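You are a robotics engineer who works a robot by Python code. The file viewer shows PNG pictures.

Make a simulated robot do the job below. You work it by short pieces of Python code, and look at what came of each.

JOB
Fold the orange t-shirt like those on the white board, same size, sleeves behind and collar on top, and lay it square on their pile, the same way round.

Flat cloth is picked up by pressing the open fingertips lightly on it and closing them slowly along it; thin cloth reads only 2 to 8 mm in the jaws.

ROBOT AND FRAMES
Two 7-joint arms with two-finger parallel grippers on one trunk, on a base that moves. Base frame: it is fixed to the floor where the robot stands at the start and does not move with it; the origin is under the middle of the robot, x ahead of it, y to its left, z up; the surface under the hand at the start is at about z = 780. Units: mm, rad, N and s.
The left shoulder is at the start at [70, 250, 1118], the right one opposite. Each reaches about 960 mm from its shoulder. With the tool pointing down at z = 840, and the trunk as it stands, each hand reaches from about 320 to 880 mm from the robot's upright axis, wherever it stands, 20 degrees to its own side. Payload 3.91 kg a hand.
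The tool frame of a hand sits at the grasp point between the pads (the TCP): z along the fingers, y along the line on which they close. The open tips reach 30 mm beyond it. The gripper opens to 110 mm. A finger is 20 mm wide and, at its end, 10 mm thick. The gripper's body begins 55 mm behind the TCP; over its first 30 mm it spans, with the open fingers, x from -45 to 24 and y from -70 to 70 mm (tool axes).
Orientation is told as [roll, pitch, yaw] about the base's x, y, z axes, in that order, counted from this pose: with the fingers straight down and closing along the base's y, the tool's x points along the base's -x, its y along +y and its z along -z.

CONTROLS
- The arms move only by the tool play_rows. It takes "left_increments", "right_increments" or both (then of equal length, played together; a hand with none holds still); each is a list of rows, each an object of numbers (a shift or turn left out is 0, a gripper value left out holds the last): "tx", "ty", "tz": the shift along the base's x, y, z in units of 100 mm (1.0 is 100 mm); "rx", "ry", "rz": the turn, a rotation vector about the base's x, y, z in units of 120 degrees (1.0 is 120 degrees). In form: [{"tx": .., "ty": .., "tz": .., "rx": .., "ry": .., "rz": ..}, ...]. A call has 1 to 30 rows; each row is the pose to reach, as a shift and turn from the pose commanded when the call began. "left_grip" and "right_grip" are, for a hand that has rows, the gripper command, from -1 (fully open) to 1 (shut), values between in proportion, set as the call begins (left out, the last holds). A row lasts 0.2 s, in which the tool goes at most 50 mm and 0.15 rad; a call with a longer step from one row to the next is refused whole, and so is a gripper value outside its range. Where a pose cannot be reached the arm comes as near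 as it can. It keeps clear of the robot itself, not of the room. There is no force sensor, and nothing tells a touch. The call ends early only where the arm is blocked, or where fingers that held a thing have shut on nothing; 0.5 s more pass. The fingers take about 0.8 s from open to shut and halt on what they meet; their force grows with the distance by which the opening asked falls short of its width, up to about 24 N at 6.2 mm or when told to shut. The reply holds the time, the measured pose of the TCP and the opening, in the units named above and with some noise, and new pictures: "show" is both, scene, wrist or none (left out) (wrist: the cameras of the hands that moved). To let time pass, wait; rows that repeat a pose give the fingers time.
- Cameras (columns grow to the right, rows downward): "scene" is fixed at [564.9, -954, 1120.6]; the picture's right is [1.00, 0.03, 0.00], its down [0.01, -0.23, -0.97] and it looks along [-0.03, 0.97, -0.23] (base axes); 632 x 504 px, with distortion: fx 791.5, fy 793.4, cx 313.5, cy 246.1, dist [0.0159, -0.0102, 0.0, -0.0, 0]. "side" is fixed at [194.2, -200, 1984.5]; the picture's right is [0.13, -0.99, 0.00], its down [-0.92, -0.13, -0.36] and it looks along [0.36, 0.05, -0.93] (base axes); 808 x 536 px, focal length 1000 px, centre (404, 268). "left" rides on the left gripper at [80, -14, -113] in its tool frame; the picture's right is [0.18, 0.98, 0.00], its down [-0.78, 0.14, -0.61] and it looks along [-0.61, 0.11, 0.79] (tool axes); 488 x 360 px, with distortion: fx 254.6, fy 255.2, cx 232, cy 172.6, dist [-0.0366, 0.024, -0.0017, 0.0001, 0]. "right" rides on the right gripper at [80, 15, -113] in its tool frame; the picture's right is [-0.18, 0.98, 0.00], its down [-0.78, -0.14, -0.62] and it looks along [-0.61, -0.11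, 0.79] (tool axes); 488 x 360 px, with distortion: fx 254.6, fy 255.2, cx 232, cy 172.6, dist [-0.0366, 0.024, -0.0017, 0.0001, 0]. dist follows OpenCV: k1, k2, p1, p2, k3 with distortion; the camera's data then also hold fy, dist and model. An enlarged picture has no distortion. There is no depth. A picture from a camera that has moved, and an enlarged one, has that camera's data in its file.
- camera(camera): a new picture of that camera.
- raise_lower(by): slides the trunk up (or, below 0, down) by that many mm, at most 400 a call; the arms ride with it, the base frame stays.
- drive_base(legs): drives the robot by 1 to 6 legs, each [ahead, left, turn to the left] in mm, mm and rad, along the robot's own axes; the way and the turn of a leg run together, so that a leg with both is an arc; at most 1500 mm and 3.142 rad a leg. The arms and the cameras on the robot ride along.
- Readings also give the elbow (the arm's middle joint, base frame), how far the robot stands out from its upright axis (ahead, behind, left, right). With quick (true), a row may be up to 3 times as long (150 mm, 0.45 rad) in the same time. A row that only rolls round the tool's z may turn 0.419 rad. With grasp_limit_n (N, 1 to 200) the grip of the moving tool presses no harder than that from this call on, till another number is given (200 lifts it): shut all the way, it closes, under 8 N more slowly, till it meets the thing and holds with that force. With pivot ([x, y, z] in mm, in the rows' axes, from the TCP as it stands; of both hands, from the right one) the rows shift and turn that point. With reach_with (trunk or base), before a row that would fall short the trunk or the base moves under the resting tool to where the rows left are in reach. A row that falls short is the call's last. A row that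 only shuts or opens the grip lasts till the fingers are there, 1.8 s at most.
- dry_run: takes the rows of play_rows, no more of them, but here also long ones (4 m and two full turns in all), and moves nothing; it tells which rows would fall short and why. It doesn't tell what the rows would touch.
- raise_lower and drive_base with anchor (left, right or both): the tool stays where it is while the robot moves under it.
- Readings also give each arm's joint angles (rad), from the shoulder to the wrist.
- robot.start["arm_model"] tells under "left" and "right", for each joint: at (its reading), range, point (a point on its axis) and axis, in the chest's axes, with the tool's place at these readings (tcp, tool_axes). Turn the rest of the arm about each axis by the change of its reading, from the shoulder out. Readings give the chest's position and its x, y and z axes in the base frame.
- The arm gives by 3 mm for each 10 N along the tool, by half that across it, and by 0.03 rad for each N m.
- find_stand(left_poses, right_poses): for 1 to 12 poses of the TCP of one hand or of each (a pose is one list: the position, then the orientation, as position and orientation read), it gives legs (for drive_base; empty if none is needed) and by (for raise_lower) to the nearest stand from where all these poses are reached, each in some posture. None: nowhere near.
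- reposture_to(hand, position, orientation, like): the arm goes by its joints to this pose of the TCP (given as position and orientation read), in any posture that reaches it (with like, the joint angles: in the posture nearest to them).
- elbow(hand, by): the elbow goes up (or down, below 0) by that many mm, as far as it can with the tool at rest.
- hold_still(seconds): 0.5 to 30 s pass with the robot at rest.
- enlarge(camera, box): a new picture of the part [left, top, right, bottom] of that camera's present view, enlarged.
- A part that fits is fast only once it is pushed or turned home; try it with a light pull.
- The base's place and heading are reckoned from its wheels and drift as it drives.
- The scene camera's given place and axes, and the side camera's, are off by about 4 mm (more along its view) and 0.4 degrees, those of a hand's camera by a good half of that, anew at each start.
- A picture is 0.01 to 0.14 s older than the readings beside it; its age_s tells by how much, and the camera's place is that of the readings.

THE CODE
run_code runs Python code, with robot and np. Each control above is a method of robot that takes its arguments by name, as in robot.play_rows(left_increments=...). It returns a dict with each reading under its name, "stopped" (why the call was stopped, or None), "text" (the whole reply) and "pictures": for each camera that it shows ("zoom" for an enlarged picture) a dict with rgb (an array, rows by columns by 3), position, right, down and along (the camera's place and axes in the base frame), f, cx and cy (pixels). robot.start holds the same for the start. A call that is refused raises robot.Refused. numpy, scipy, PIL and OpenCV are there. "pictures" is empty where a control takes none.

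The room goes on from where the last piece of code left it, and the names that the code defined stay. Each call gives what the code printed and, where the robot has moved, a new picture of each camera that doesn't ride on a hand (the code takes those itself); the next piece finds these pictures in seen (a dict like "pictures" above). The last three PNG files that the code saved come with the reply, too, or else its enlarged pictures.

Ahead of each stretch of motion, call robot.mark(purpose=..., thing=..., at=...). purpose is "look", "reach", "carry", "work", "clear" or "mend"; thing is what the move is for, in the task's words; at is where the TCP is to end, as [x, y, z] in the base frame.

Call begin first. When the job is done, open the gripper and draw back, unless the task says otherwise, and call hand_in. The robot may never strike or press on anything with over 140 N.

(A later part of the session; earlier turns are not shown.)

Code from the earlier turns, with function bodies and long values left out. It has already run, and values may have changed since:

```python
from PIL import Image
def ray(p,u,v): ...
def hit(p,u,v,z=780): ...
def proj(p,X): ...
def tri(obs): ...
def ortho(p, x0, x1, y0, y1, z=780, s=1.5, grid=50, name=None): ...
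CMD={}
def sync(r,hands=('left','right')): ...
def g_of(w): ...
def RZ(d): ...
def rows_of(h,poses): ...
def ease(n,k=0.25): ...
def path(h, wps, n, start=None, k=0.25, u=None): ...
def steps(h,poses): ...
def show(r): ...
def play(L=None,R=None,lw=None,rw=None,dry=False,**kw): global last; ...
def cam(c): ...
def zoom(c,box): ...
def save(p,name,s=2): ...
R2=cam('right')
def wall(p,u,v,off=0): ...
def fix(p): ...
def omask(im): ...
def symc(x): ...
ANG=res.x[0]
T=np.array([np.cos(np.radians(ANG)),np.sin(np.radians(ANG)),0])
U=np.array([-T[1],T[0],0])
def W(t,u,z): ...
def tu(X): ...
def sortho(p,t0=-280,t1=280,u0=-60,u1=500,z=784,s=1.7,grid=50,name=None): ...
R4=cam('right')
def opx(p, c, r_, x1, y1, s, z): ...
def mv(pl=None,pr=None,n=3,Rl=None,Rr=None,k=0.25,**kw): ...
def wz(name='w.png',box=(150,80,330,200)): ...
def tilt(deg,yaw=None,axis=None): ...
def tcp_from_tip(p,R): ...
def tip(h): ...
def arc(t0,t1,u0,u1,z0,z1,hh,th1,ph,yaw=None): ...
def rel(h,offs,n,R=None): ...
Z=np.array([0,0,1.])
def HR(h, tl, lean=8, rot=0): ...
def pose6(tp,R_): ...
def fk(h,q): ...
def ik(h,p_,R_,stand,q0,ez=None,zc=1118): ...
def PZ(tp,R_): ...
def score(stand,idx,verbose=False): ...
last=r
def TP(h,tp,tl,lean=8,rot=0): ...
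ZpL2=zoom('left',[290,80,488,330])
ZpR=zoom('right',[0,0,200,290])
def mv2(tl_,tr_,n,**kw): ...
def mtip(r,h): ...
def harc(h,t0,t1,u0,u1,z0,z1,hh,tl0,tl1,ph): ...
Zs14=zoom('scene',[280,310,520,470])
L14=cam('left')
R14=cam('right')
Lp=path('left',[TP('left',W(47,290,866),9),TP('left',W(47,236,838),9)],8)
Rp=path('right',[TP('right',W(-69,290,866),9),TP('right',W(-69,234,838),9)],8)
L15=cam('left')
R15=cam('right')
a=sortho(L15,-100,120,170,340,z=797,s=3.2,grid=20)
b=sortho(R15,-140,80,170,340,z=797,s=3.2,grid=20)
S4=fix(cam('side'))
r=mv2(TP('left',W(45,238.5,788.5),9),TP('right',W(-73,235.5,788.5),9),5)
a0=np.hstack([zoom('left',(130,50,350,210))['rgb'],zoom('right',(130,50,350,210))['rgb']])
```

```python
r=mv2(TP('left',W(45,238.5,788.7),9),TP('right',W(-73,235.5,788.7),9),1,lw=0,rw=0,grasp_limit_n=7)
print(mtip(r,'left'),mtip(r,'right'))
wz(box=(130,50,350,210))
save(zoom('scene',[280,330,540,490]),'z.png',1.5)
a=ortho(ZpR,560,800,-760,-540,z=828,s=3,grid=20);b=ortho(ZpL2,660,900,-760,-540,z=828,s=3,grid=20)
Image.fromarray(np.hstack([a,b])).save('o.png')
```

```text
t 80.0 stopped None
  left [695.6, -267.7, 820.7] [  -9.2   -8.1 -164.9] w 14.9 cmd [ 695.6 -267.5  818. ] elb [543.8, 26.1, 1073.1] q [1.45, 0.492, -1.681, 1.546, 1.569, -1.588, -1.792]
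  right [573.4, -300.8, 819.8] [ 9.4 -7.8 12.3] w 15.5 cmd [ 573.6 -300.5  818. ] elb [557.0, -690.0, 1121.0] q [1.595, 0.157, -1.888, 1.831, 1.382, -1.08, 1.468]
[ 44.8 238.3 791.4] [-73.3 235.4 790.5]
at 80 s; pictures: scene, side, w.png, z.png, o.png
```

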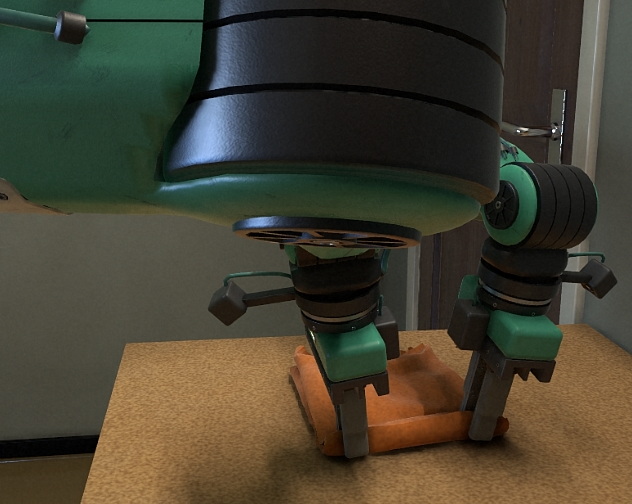

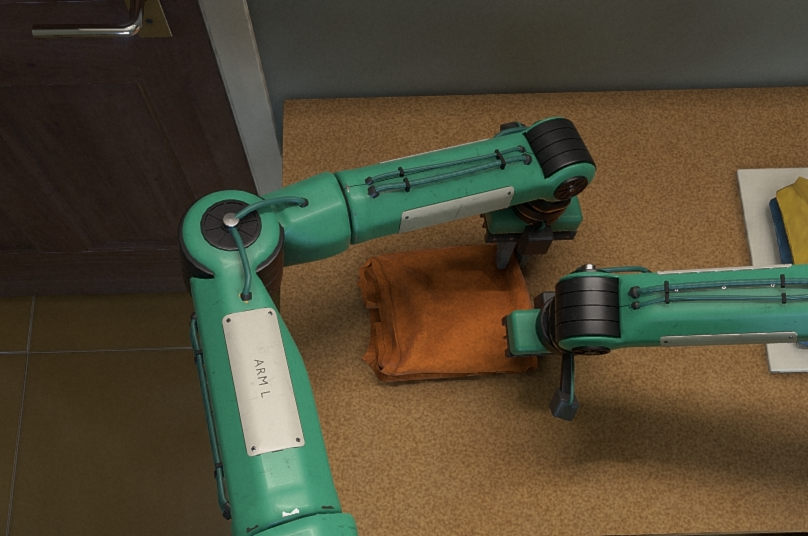

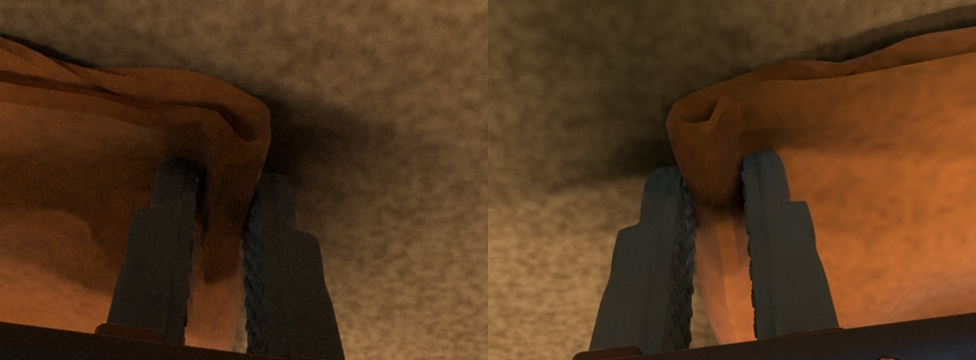

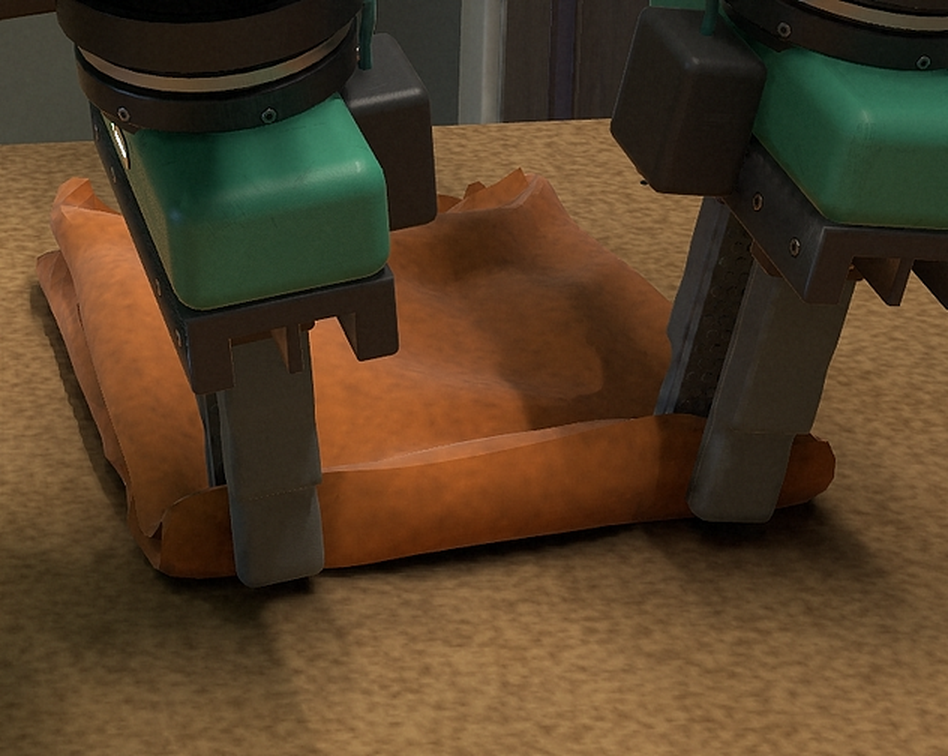

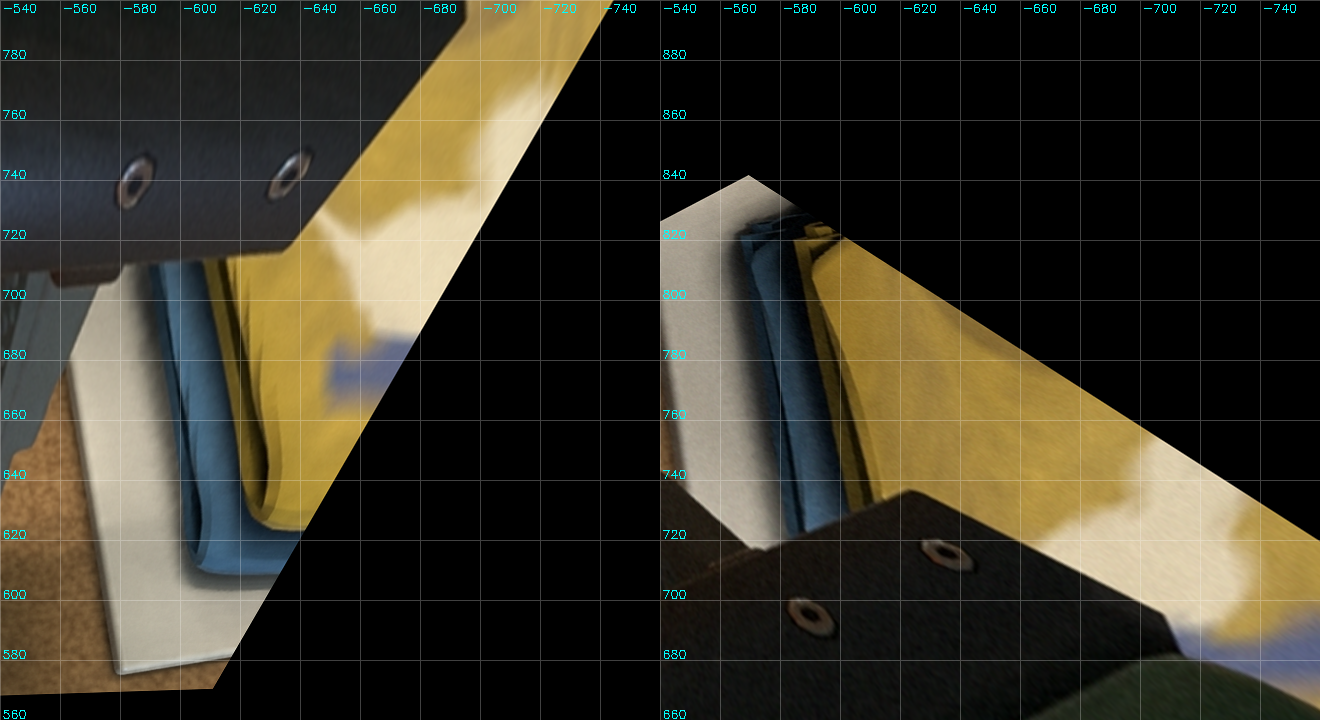

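```python
PA=11.5;A=np.array([np.cos(np.radians(PA)),np.sin(np.radians(PA)),0]);B=np.array([-A[1],A[0],0]);P0=np.array([636,-712.5,0]);ROT=PA-(ANG-90)
def PW(a,b,z): return P0+A*a+B*b+Z*z
def ab(X): X=np.array(X,float);return np.array([(X-P0)@A,(X-P0)@B,X[2]])
from scipy.interpolate import PchipInterpolator
def pair(M,rot,tl,sk=0,half=59,lean=8):
    Rz=RZ(rot)
    return TP('left',M+Rz.apply(T*half+U*sk),tl,lean,rot),TP('right',M-Rz.apply(T*half+U*sk),tl,lean,rot)
def pairpath(keys,n,u=None,k=0.25):
    K=np.array([np.r_[m,ro,tl,sk] for m,ro,tl,sk in keys],float)
    if u is None:u=np.r_[0,np.cumsum(np.linalg.norm(np.diff(K[:,:3],axis=0),axis=1))]
    f=PchipInterpolator(np.array(u)/u[-1],K);L=[];R=[]
    for s in ease(n,k):
        v=f(s);l,r_=pair(v[:3],v[3],v[4],v[5]);L.append(l);R.append(r_)
    return L,R
K0=(W(-14,237,790),0,9,1.5);K1=(W(-14,232,860),0,2,1);K2=(W(-12,190,980),8,-10,0);K3=(W(-8,100,1045),25,-20,0)
r=mv2(*pair(*K0),1,lw=0,rw=0,grasp_limit_n=200)
Lp,Rp=pairpath([K0,K1,K2,K3],16)
r=play(L=Lp,R=Rp,dry=True)
if 'every row' in r['text']:
    robot.mark(purpose='carry',thing='folded orange t-shirt, onto the pile',at=pair(PW(25,0,852),ROT,-30)[0][0].tolist())
    r=play(L=Lp,R=Rp)
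    L16=cam('left');R16=cam('right')
    Image.fromarray(np.hstack([L16['rgb'],R16['rgb']])).resize((1464,540),Image.LANCZOS).save('w.png')
```

```text
t 80.8 stopped None
  left [695.7, -268.0, 821.0] [  -9.3   -7.9 -164.8] w 8.4 cmd [ 695.6 -267.5  819.3] elb [544.1, 24.9, 1072.9] q [1.452, 0.49, -1.681, 1.546, 1.567, -1.59, -1.789]
  right [573.7, -301.0, 822.0] [ 9.3 -7.9 12.4] w 7.8 cmd [ 573.6 -300.5  819.3] elb [557.0, -689.7, 1122.9] q [1.599, 0.157, -1.887, 1.831, 1.386, -1.086, 1.466]
{'left': (np.float64(24.6), 0.076), 'right': (np.float64(26.8), 0.076)}
every row is in reach
t 85.1 stopped None
  left [715.4, -363.2, 1072.0] [  20.4   -7.5 -144. ] w 7.4 cmd [ 714.9 -363.6 1072.9] elb [541.0, 31.9, 1168.0] q [1.702, 0.51, -1.403, 1.648, 1.731, -1.414, -1.29]
  right [616.6, -443.8, 1072.9] [-20.3  -7.3  41.4] w 6.5 cmd [ 616.4 -442.8 1072.9] elb [493.0, -773.1, 1292.1] q [2.058, 0.377, -1.731, 1.943, 1.655, -1.593, 0.784]
at 86 s; pictures: scene, side, w.png
```

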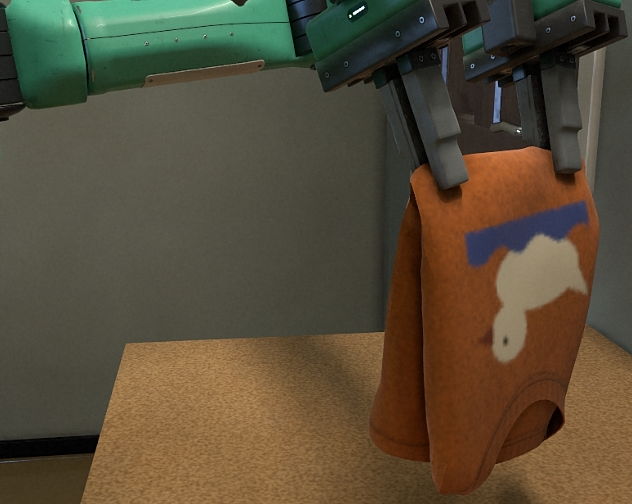

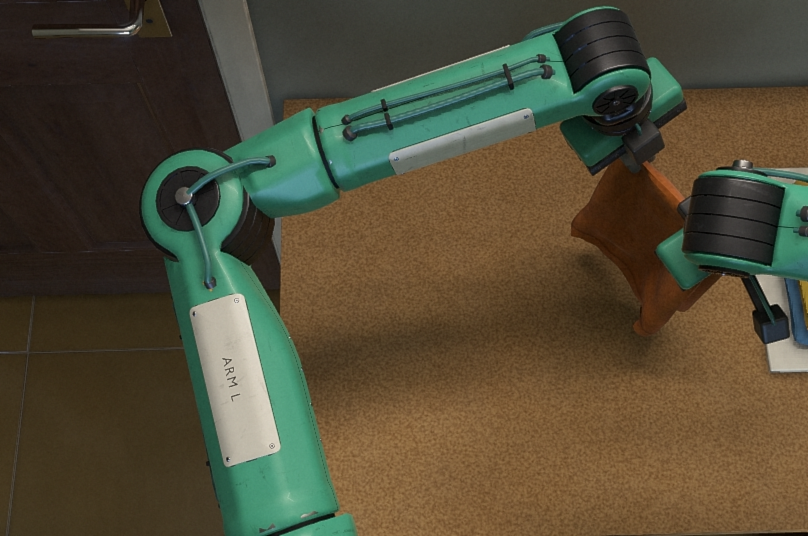

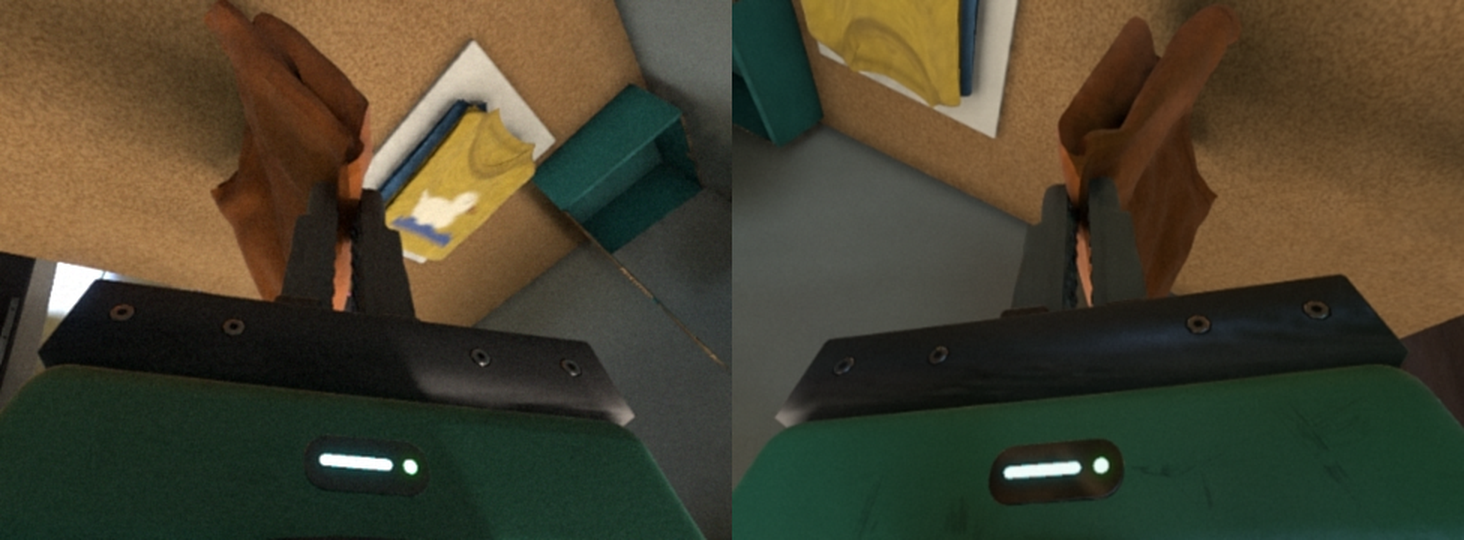

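```python
np.set_printoptions(precision=2,suppress=True)
ST=(102.2,-378.9,-2.06)
K4=(np.array([790,-570,1060.]),62,-32,0);K5=(PW(232,0,1052),ROT,-38,0)
q=np.array(last['right_joint angles']);ql=np.array(last['left_joint angles'])
for K,ez in ((K3,1200),(K3,1170),(K4,1170),(K5,1170),((PW(120,0,940),ROT,-34,0),1140),((PW(20,0,850),ROT,-30,0),1120)):
    l,r_=pair(*K)
    q,e,pts,mg=ik('right',*r_,ST,q,ez=ez);print('R',q,round(e,1),pts[3].round(),pts[5].round(),mg.min().round(2))
    ql,e,pts,mg=ik('left',*l,ST,ql,ez=ez);print('  L',ql,round(e,1),pts[3].round(),pts[5].round(),mg.min().round(2))
np.set_printoptions(precision=1,suppress=True)
Zs16=zoom('scene',[340,130,632,504]);save(Zs16,'z.png',2)
Zd16=fix(zoom('side',[540,140,760,350]));save(Zd16,'z2.png',1.5)
a=zoom('left',[100,0,300,200]);b=zoom('right',[180,0,380,200]);ZL16,ZR16=a,b
Image.fromarray(np.hstack([a['rgb'],b['rgb']])).resize((1464,540),Image.LANCZOS).save('w.png')
```

```text
R [ 1.78  0.38 -1.44  1.94  1.48 -1.86  0.78] 0.0 [ 528. -775. 1200.] [ 555. -409. 1250.] 0.15
  L [ 1.8   0.51 -1.55  1.64  1.82 -1.32 -1.32] 0.0 [ 536.   34. 1200.] [ 695. -297. 1250.] 0.69
R [ 1.69  0.37 -1.35  1.94  1.43 -1.94  0.76] 0.0 [ 535. -770. 1170.] [ 555. -409. 1250.] 0.07
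  L [ 1.7   0.5  -1.42  1.64  1.74 -1.41 -1.3 ] 0.0 [ 543.   31. 1170.] [ 695. -297. 1250.] 0.6
R [ 1.74  0.81 -1.46  1.81  1.27 -1.43 -0.4 ] 0.0 [ 437. -918. 1170.] [ 656. -629. 1245.] 0.58
  L [ 1.69  0.13 -1.41  1.36  1.25 -1.35 -0.57] 0.0 [ 577. -113. 1170.] [ 700. -455. 1245.] 0.53
R [ 1.76  0.88 -1.59  1.4   1.62 -1.04 -1.32] 0.0 [ 418. -936. 1170.] [ 750. -781. 1224.] 0.97
  L [ 1.7  -0.29 -1.46  0.83  1.   -1.42 -0.25] 0.0 [ 550. -277. 1170.] [ 714. -605. 1224.] 0.11
R [ 1.69  1.14 -1.73  1.77  1.51 -0.92 -1.18] 0.0 [ 335. -992. 1140.] [ 652. -801. 1121.] 0.74
  L [ 1.63 -0.24 -1.64  1.2   1.05 -1.44  0.12] 0.0 [ 560. -259. 1140.] [ 616. -625. 1121.] 0.16
R [ 1.62  1.32 -1.85  1.99  1.37 -0.82 -1.11] 0.0 [  266. -1018.  1120.] [ 567. -818. 1039.] 0.52
  L [ 1.58 -0.3  -1.8   1.36  1.09 -1.4   0.39] 0.0 [ 552. -282. 1120.] [ 531. -642. 1039.] 0.1
at 86 s; pictures: z.png, z2.png, w.png
```

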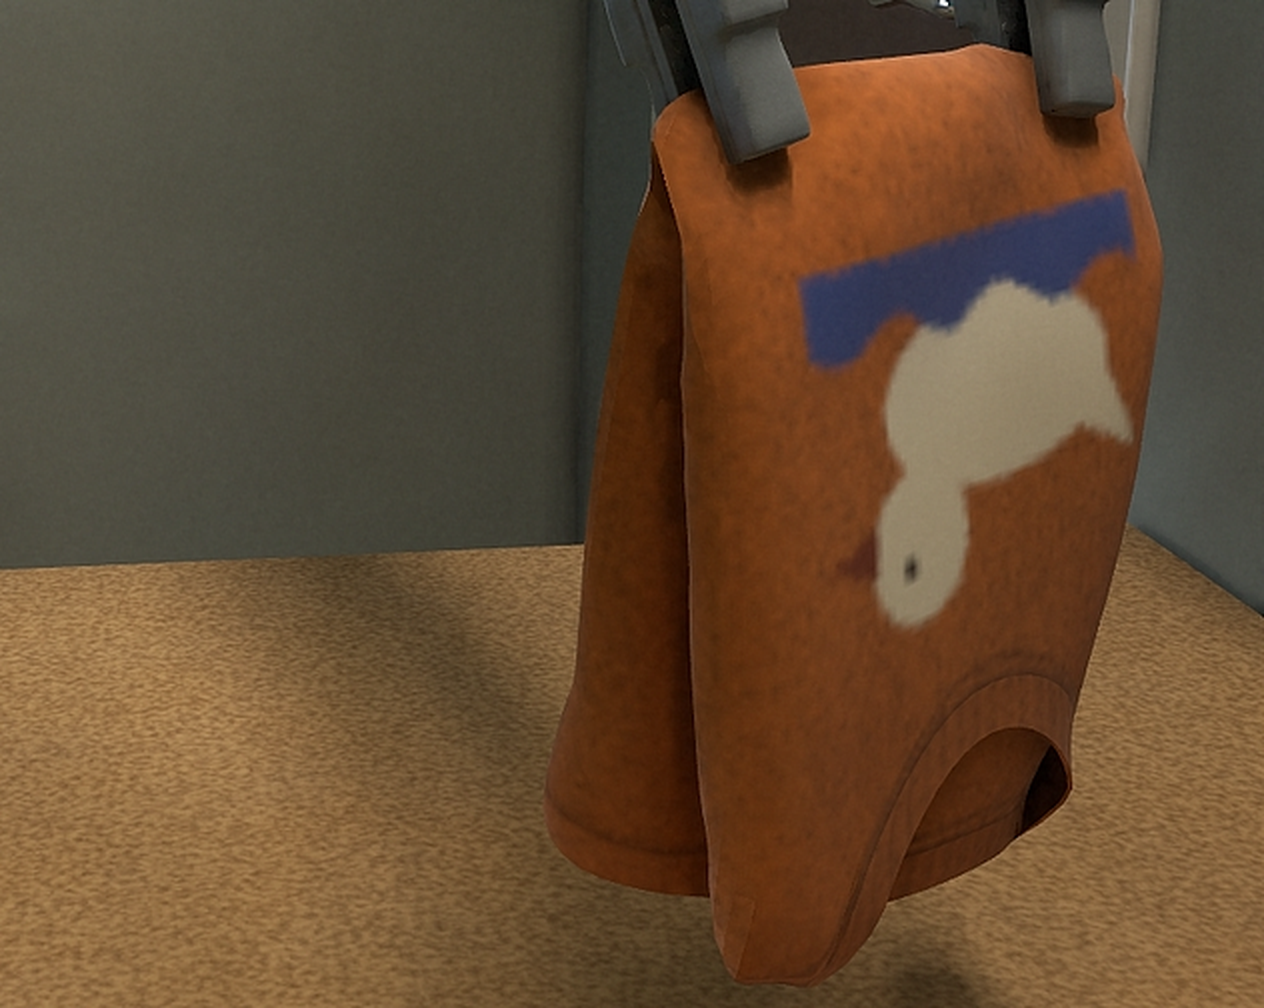

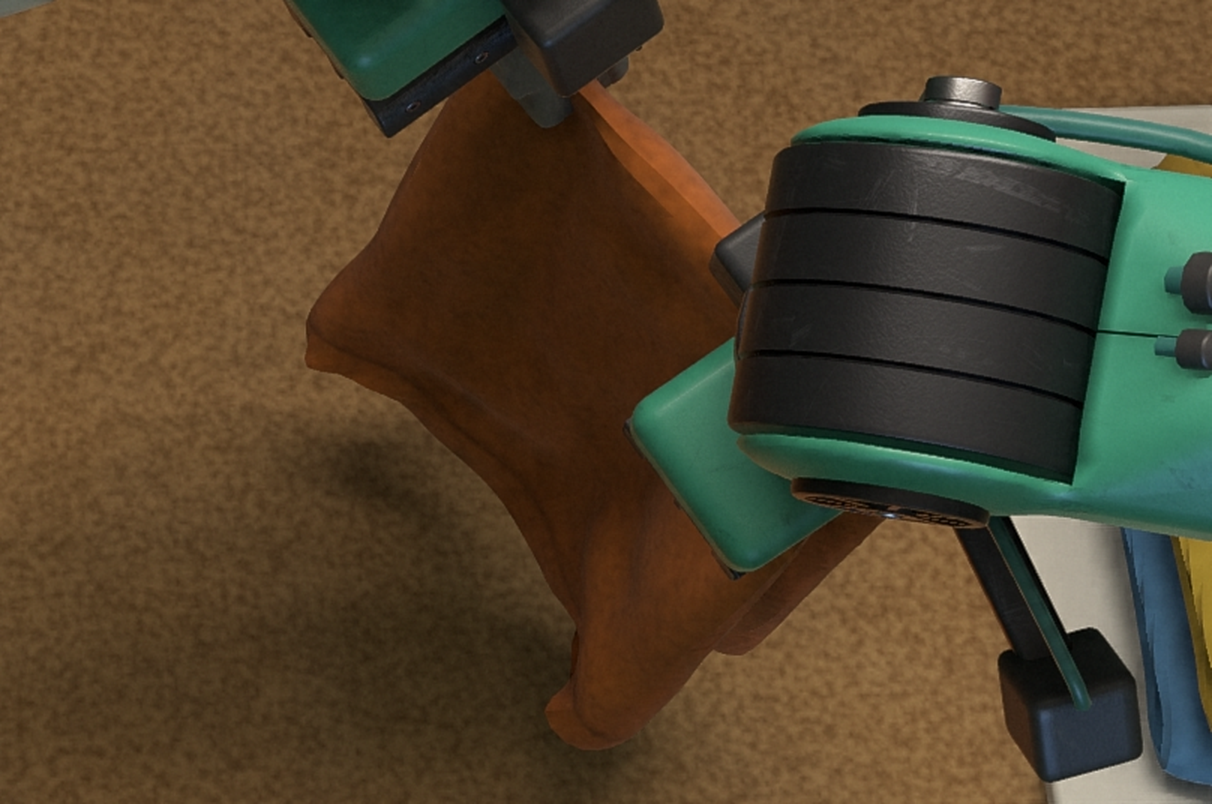

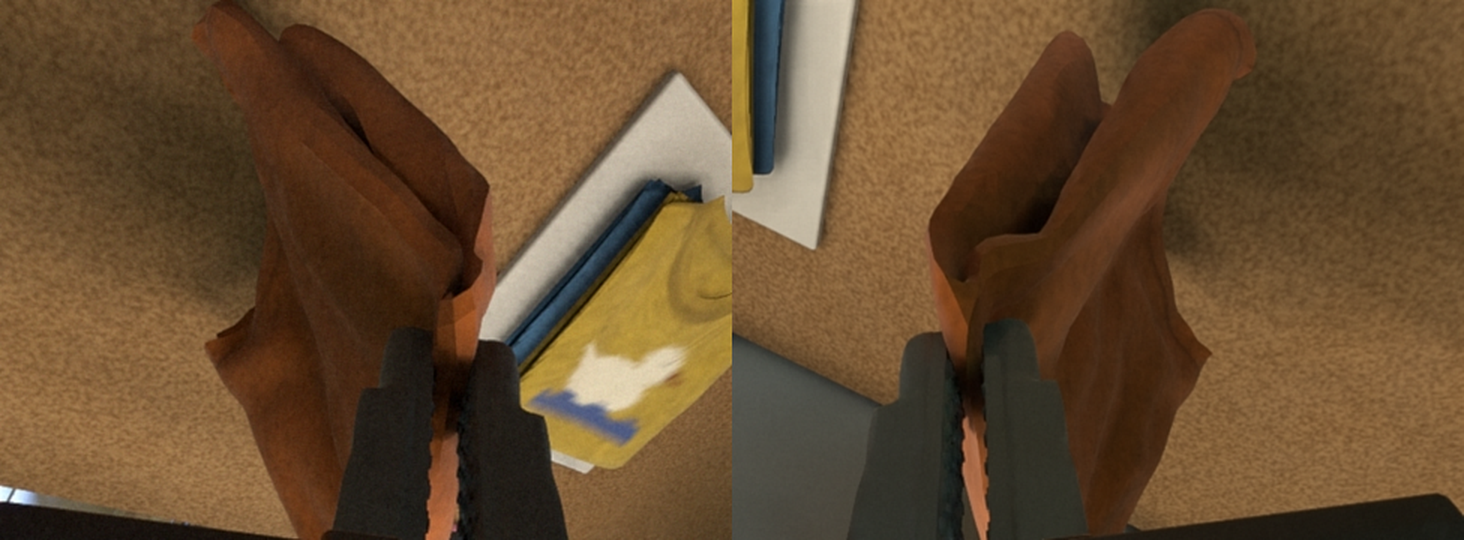

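```python
Tn=RZ(25).apply(T);Un=RZ(25).apply(U);M=K3[0]
def loc(X): return np.array([(X-M)@Tn,(X-M)@Un,X[2]-M[2]])
# outer fingertips (towards -Un)
for h,uv in (('right',(768,152)),('left',(1085,115))):
    R_=CMD[h][1];yv=R_.apply([0,1,0]);yv=yv*(-1 if yv@Un>0 else 1);X=tip(h)+yv*13
    o,d=ray(Zs16,uv[0]/2,uv[1]/2);w=X-o;print(h,'scene ray miss',w-(w@d)*d)
Zc=dict(Zs16);Zc['position']=Zs16['position']+np.array([-3.,0,1])
def onplane(p,u,v,off):
    o,d=ray(p,u,v);return loc(o+d*((M-o)@Un+off)/(d@Un))
for n,uv in [('fold top',(900,58)),('R shoulder',(738,980)),('R collar tip',(825,985)),('L collar tip',(1072,790)),('bar R',(800,280)),('bar L',(1125,190)),('front neck',(1025,727))]:
    print(n,[onplane(Zc,uv[0]/2,uv[1]/2,o_) for o_ in (-20,-5,10)])
print('hem R',tri([(ZR16,(1245-732)/1.5,55/1.5),(Zd16,560/1.5,715/1.5)])[1],loc(tri([(ZR16,(1245-732)/1.5,55/1.5),(Zd16,560/1.5,715/1.5)])[0]))
X,e=tri([(ZR16,(1210-732)/1.5,355/1.5),(ZL16,198/1.5,38/1.5)]);print('hem L',loc(X),e)
X,e=tri([(ZR16,(1245-732)/1.5,55/1.5),(ZL16,207/1.5,345/1.5)]);print('hem R',loc(X),e)
X,e=tri([(ZR16,(1068-732)/1.5,33/1.5),(Zc,738/2,980/2)]);print('shoulder R',loc(X),e)
```

```text
right scene ray miss [-5.4  1.6  4.8]
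left scene ray miss [-7.2  2.9  5.8]
fold top [array([-19.1, -20. ,  20.2]), array([-0.9, -5. , 17.7]), array([17.4, 10. , 15.2])]
R shoulder [array([ -62.4,  -20. , -208.1]), array([ -46.1,   -5. , -220.9]), array([ -29.8,   10. , -233.7])]
R collar tip [array([ -29.2,  -20. , -221.3]), array([ -11.4,   -5. , -234.7]), array([   6.4,   10. , -248.1])]
L collar tip [array([  73.9,  -20. , -196. ]), array([  96.4,   -5. , -208.3]), array([ 118.8,   10. , -220.5])]
bar R [array([-50.9, -20. , -29.8]), array([-34.1,  -5. , -34.6]), array([-17.2,  10. , -39.4])]
bar L [array([ 76.8, -20. , -21.7]), array([ 99.4,  -5. , -26.1]), array([121.9,  10. , -30.5])]
front neck [array([  49.4,  -20. , -170. ]), array([  70.8,   -5. , -181.1]), array([  92.1,   10. , -192.1])]
hem R [3.3823764198494146, 3.3823764198493653] [ -67.8   48.6 -161. ]
hem L [  73.4   44.6 -178.7] [2.2108651097461407, 2.2108651097458893]
hem R [ -65.3   49.6 -179.2] [0.14759121123052218, 0.14759121123067637]
shoulder R [ -69.9  -23.9 -204.5] [2.35104517537801, 2.3510451753779007]
at 86 s; pictures: none, as the robot has not moved
```

```python
r=robot.elbow(hand='right',by=-105);show(r)
K3b=(np.array([722,-480,1066.]),43,-28,0);K4=(np.array([800,-580,1068.]),66,-36,0);K5=(PW(255,0,1060),ROT,-42,0)
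Lp,Rp=pairpath([K3,K3b],7)
r=play(L=Lp,R=Rp,dry=True)
if 'every row' in r['text']:
    r=play(L=Lp,R=Rp)
Lp,Rp=pairpath([K3b,K4,K5],16)
r=play(L=Lp,R=Rp,dry=True)
```

```text
t 87.0 stopped None
  left [715.7, -364.1, 1072.4] [  20.4   -7.5 -144. ] w 7.4 cmd [ 714.9 -363.6 1072.9] elb [541.0, 32.1, 1169.0] q [1.702, 0.508, -1.403, 1.648, 1.731, -1.414, -1.288]
  right [617.1, -443.0, 1073.0] [-20.2  -7.5  41.5] w 6.5 cmd [ 616.4 -442.8 1072.9] elb [526.9, -775.1, 1196.0] q [1.768, 0.379, -1.419, 1.943, 1.477, -1.878, 0.78]
{'left': (np.float64(11.9), 0.061), 'right': (np.float64(18.3), 0.061)}
every row is in reach
t 89.1 stopped None
  left [744.7, -420.3, 1091.6] [  28.4   -7.1 -126.9] w 7.4 cmd [ 744.9 -419.5 1092.2] elb [554.1, -9.1, 1184.9] q [1.74, 0.398, -1.431, 1.607, 1.534, -1.297, -0.904]
  right [675.2, -526.4, 1091.8] [-28.3  -7.1  60.7] w 6.5 cmd [ 675.7 -525.2 1092.2] elb [478.1, -854.1, 1224.0] q [1.885, 0.602, -1.553, 1.96, 1.372, -1.667, 0.264]
{'left': (np.float64(17.3), 0.064), 'right': (np.float64(22.4), 0.064)}
every row is in reach
at 89 s; pictures: scene, side
```

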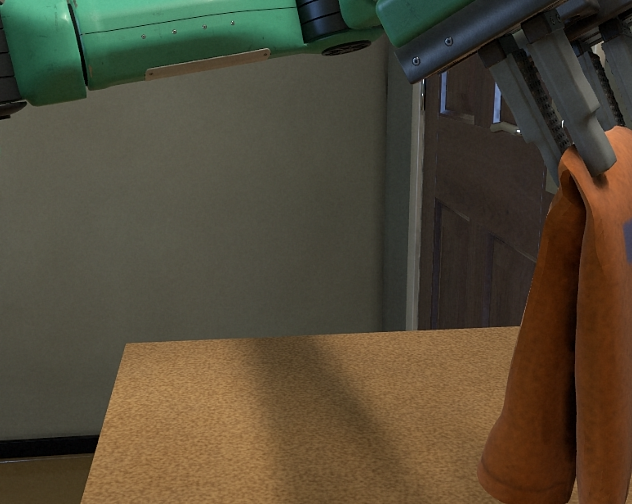

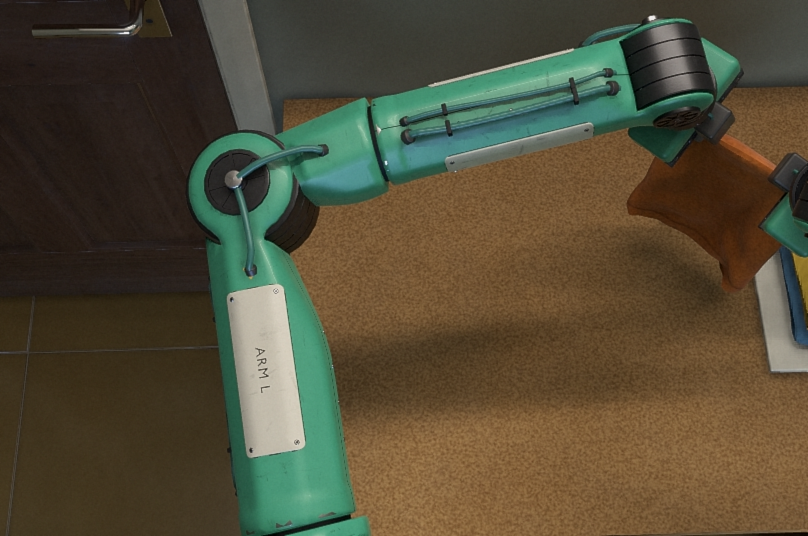

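```python
r=robot.elbow(hand='right',by=-60);show(r)
Lp,Rp=pairpath([K3b,K4,K5],16)
r=play(L=Lp,R=Rp,dry=True)
if 'every row' in r['text']:
    r=play(L=Lp,R=Rp)
    L17=cam('left');R17=cam('right')
    Image.fromarray(np.hstack([L17['rgb'],R17['rgb']])).resize((1464,540),Image.LANCZOS).save('w.png')
```

```text
t 91.4 stopped None
  left [744.9, -420.4, 1091.4] [  28.4   -7.1 -126.9] w 7.4 cmd [ 744.9 -419.5 1092.2] elb [554.1, -8.2, 1184.9] q [1.74, 0.4, -1.431, 1.607, 1.534, -1.297, -0.904]
  right [675.5, -526.6, 1091.9] [-28.2  -7.1  60.7] w 6.5 cmd [ 675.7 -525.2 1092.2] elb [495.0, -848.0, 1168.0] q [1.702, 0.583, -1.335, 1.96, 1.267, -1.826, 0.222]
{'left': (np.float64(17.3), 0.064), 'right': (np.float64(22.4), 0.064)}
every row is in reach
t 95.3 stopped None
  left [854.1, -605.6, 1080.3] [ 42.2  -5.8 -83.7] w 7.1 cmd [ 853.8 -603.7 1082.1] elb [542.9, -278.0, 1198.9] q [1.787, -0.286, -1.635, 0.803, 1.122, -1.314, -0.223]
  right [878.7, -729.6, 1081.3] [-42.3  -6.2 107.1] w 6.5 cmd [ 879.  -727.5 1082.1] elb [432.0, -926.9, 1122.9] q [1.564, 0.841, -1.274, 1.374, 1.45, -1.108, -1.335]
at 96 s; pictures: scene, side, w.png
```

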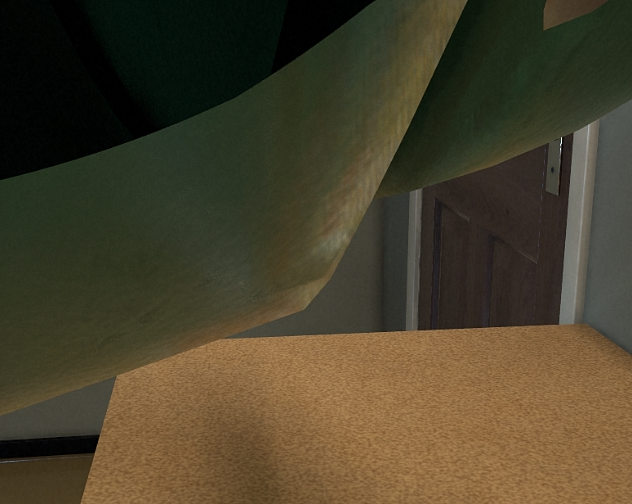

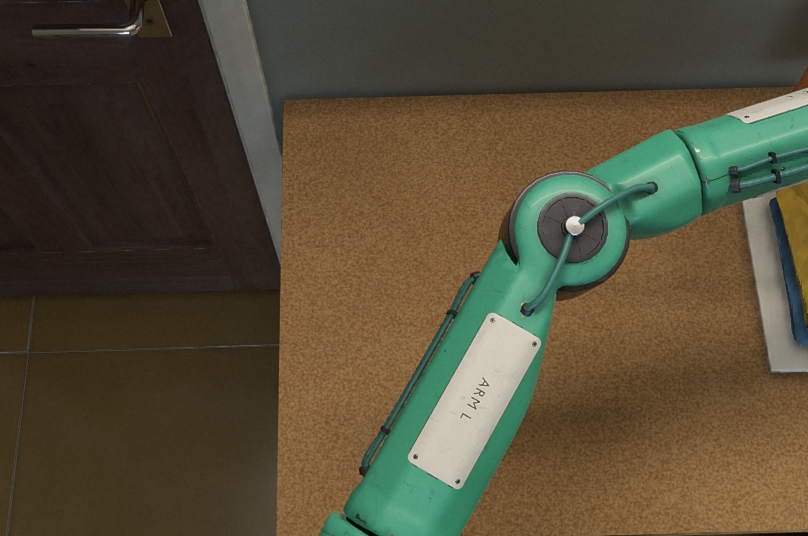

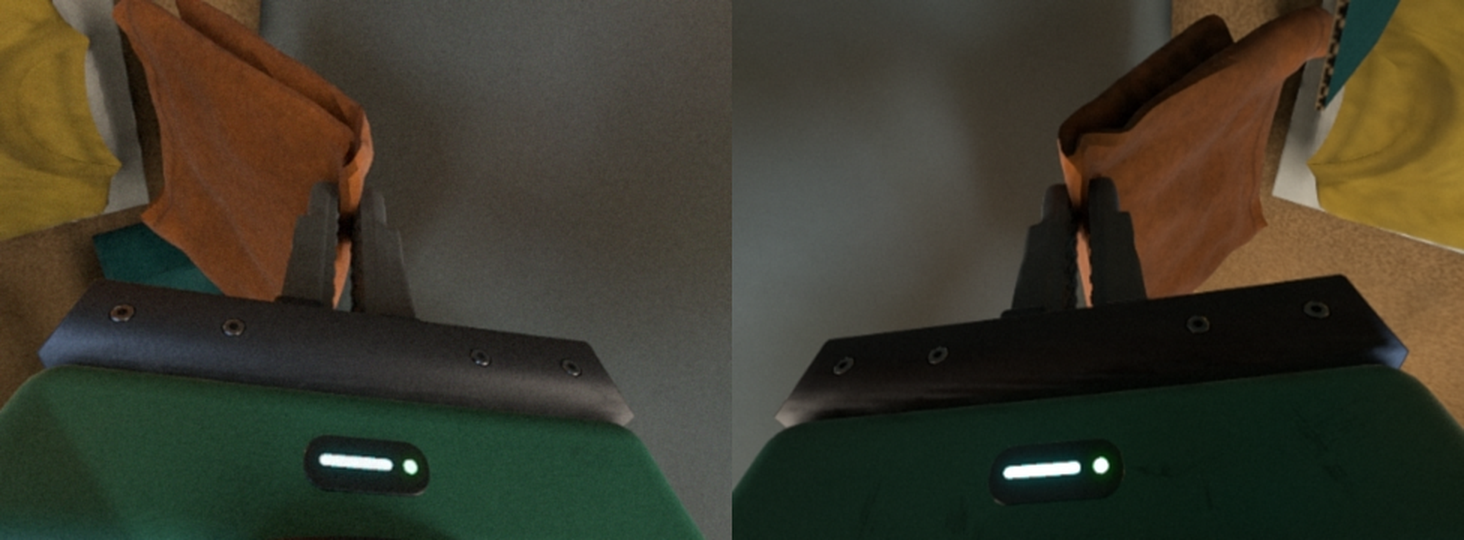

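```python
ZR17=zoom('right',[300,0,488,160]);ZL17=zoom('left',[0,0,230,200])
Image.fromarray(np.hstack([ZL17['rgb'],ZR17['rgb']])).resize((1464,540),Image.LANCZOS).save('w.png')
print('cam',R17['position'],ab(R17['position']))
u_,v_=(1322-732)/1.5,108/1.5
o,d=ray(R17,u_,v_);print([o+d*(z_-o[2])/d[2] for z_ in (1110,1050,1000,950)])
for uv in [(822,298),(806,205),(840,120),(790,28),(768,32)]:
    print(uv,tri([(R17,u_,v_),(R2,uv[0]/2,uv[1]/2)]))
print('L16 lid end',tri([(L16,722/1.5,362/1.5),(R2,411,149)]))
print('yellow tips', ab(tri([(L17,88/1.5,42/1.5),(R17,(1308-732)/1.5,166/1.5)])[0]),ab(hit(L17,121/1.5,165/1.5,830)),ab(hit(L17,88/1.5,42/1.5,830)),ab(hit(R17,(1308-732)/1.5,166/1.5,830)))
X,e=tri([(L17,117/1.5,8/1.5),(R17,(1265-732)/1.5,225/1.5)]);print('hem L',ab(X),e)
X,e=tri([(L17,142/1.5,215/1.5),(R17,(1330-732)/1.5,30/1.5)]);print('hem R',ab(X),e)
```

```text
cam [ 821.5 -838.1 1145.9] [ 156.7 -160.1 1145.9]
[array([ 824.8, -818.9, 1110. ]), array([ 830.3, -786.7, 1050. ]), array([ 835., -760., 1000.]), array([ 839.6, -733.2,  950. ])]
(822, 298) (array([ 827.2, -820.4, 1117.4]), [3.631237866533136, 3.6312378665331786])
(806, 205) (array([ 825.1, -792.1, 1053.3]), [5.713359030549217, 5.713359030549088])
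(840, 120) (array([ 835.3, -762. , 1005. ]), [0.9354807078667029, 0.9354807078667533])
(790, 28) (array([ 824.5, -739.7,  943. ]), [17.759661977458066, 17.759661977458066])
(768, 32) (array([ 818.4, -742.1,  941.5]), [24.461545641071808, 24.461545641071805])
L16 lid end (array([ 843.7, -837.2, 1116.9]), [2.5921355098847974, 2.592135509884301])
yellow tips [217.5  47.8 835. ] [218.5 -49.7 830. ] [219.8  45.9 830. ] [217.2  51.  830. ]
hem L [227.4  80.8 883. ] [0.7394497675913588, 0.7394497675911719]
hem R [215.8 -68.8 876.4] [1.3243053276838932, 1.3243053276839591]
at 96 s; pictures: w.png
```

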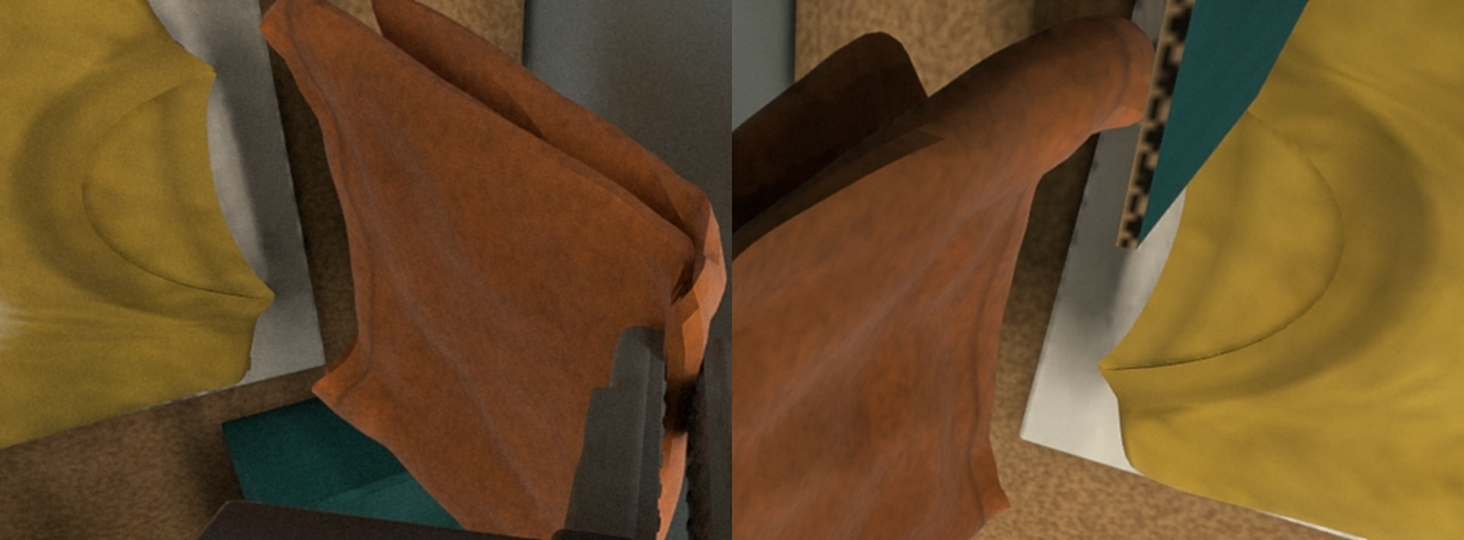

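```python
print('box foot now',hit(L17,93/1.5,237/1.5,782),'before',hit(L16,535/1.5,182/1.5,782),hit(R4,269,144,782))
o1,d1=ray(L16,600/1.5,248/1.5);_,d2=ray(L16,718/1.5,360/1.5);n=np.cross(d1,d2);n/=np.linalg.norm(n);print(o1,n*100)
LID=[]
for uv in [(768,32),(790,28),(815,45),(835,85),(840,120),(806,205),(815,250),(822,298),(744,345),(725,290),(700,270),(687,150)]:
    o,d=ray(R2,uv[0]/2,uv[1]/2);X=o+d*((o1-o)@n)/(d@n);LID.append(X);print(uv,X,ab(X))
im=R17['rgb'].copy();uv,dep=proj(R17,np.array(LID));print(np.c_[uv,dep])
Image.fromarray(L16['rgb'][20:270,330:488]).resize((632,1000),Image.LANCZOS).save('z.png')
Image.fromarray(R2['rgb'][0:190,330:488]).resize((790,950),Image.LANCZOS).save('z2.png')
```

```text
box foot now [ 846.2 -829.4  782. ] before [ 847.1 -858.9  782. ] [ 850.2 -823.5  782. ]
[ 759.3 -265.3 1161.9] [-98.9 -14.6   0.9]
(768, 32) [ 836.3 -804.8  889.1] [ 177.9 -130.4  889.1]
(790, 28) [ 832.3 -776.3  912.6] [ 179.7 -101.6  912.6]
(815, 45) [ 829.6 -755.5  947.3] [181.1 -80.7 947.3]
(835, 85) [ 828.9 -748.5  986.3] [181.8 -73.8 986.3]
(840, 120) [ 829.9 -754.3 1009.8] [ 181.7  -79.6 1009.8]
(806, 205) [ 840.3 -822.4 1039.6] [ 178.2 -148.5 1039.6]
(815, 250) [ 841.4 -828.  1076.6] [ 178.3 -154.1 1076.6]
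(822, 298) [ 843.1 -837.3 1114.4] [ 178.1 -163.6 1114.4]
(744, 345) [  870.7 -1024.4  1116.1] [ 167.8 -352.4 1116.1]
(725, 290) [  872.7 -1042.3  1042.9] [ 166.2 -370.4 1042.9]
(700, 270) [  883.3 -1117.5   989.8] [ 161.6 -446.1  989.8]
(687, 150) [  872.8 -1055.4   840.7] [ 163.7 -383.2  840.7]
[[     511.      -100.6      145.6]
 [     463.       -16.5      156.8]
 [     428.8       43.       157.2]
 [     402.8       83.       145.4]
 [     391.2       93.9      130.9]
 [     439.9      -87.6       66.8]
 [     392.9      -90.7       46.5]
 [     272.2     -170.4       23. ]
 [     282.9      504.8     -118. ]
 [     159.7      886.3      -99.5]
 [     108.9      971.9     -132.7]
 [-4467960.1 10315348.1      -21.1]]
at 96 s; pictures: z.png, z2.png
```

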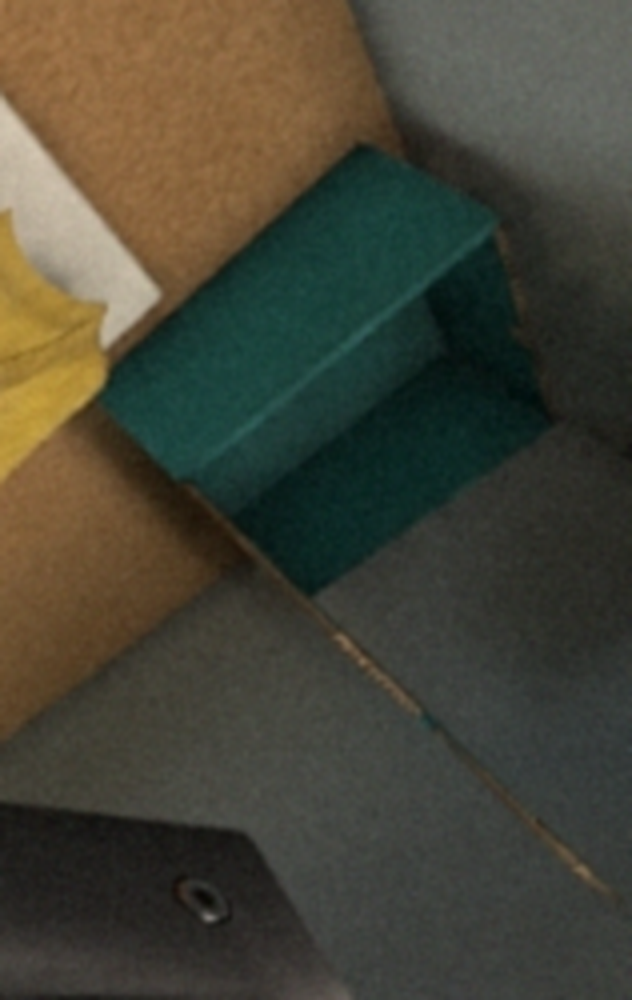

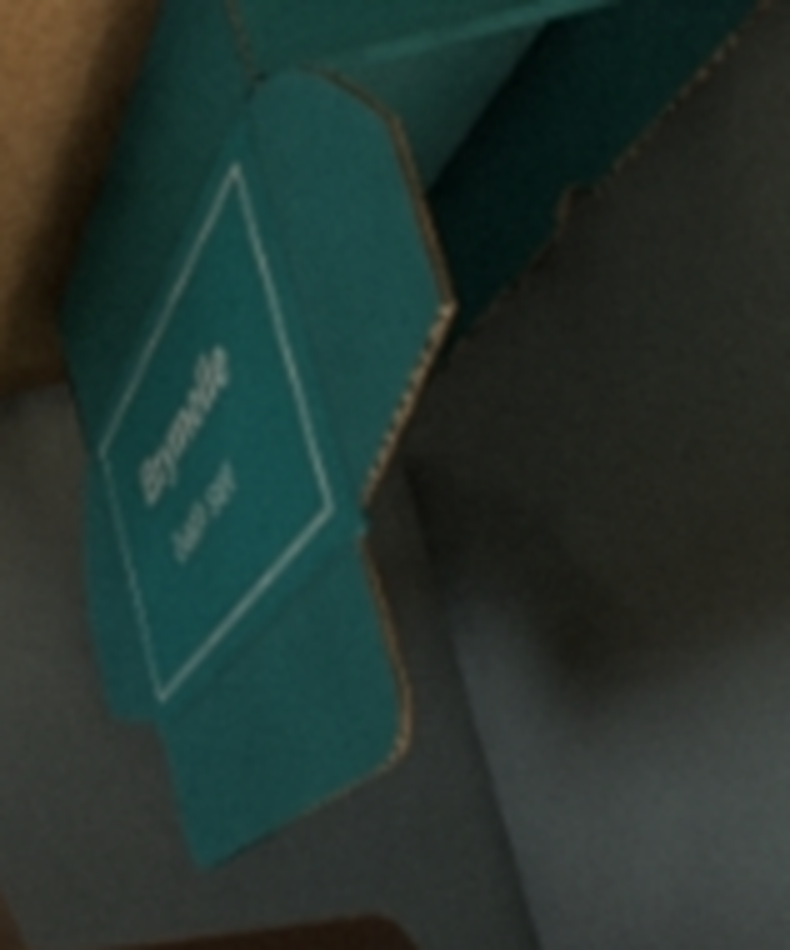

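```python
r=robot.elbow(hand='right',by=55);show(r)
K6=(PW(228,18,1046),ROT,-42,0);K7=(PW(185,18,1012),ROT,-41,0);K8=(PW(152,15,999),ROT,-40,0);K9=(PW(128,-1,988),ROT,-40,0)
Lp,Rp=pairpath([K5,K6,K7,K8,K9],16,k=0.15)
r=play(L=Lp,R=Rp,dry=True)
if 'every row' in r['text']:
    r=play(L=Lp,R=Rp)
    L18=cam('left');R18=cam('right')
    Image.fromarray(np.hstack([L18['rgb'],R18['rgb']])).resize((1464,540),Image.LANCZOS).save('w.png')
    ZL18=zoom('left',[0,0,300,220]);ZR18=zoom('right',[188,0,488,220])
    Image.fromarray(np.hstack([ZL18['rgb'],ZR18['rgb']])).resize((1464,540),Image.LANCZOS).save('w2.png')
    save(zoom('side',[688,120,808,300]),'z.png',1.2)
```

```text
t 96.8 stopped None
  left [854.0, -605.4, 1080.5] [ 42.2  -5.8 -83.8] w 7.1 cmd [ 853.8 -603.7 1082.1] elb [542.9, -278.0, 1198.9] q [1.789, -0.286, -1.634, 0.803, 1.122, -1.314, -0.225]
  right [879.0, -728.9, 1081.4] [-42.3  -6.2 107. ] w 6.5 cmd [ 879.  -727.5 1082.1] elb [421.0, -931.1, 1181.0] q [1.805, 0.855, -1.663, 1.374, 1.644, -0.937, -1.328]
{'left': (np.float64(11.3), 0.007), 'right': (np.float64(11.3), 0.007)}
every row is in reach
t 101.3 stopped None
  left [730.6, -630.1, 1010.7] [ 40.5  -5.9 -83.9] w 7.1 cmd [ 730.3 -629.9 1010.8] elb [553.0, -258.9, 1183.1] q [1.744, -0.237, -1.676, 1.237, 1.058, -1.449, 0.143]
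  right [754.8, -754.0, 1010.7] [-40.2  -6.3 106.5] w 6.5 cmd [ 755.5 -753.7 1010.8] elb [323.2, -997.0, 1151.0] q [1.775, 1.161, -1.724, 1.813, 1.491, -0.89, -1.15]
at 101 s; pictures: scene, side, w.png, w2.png, z.png
```

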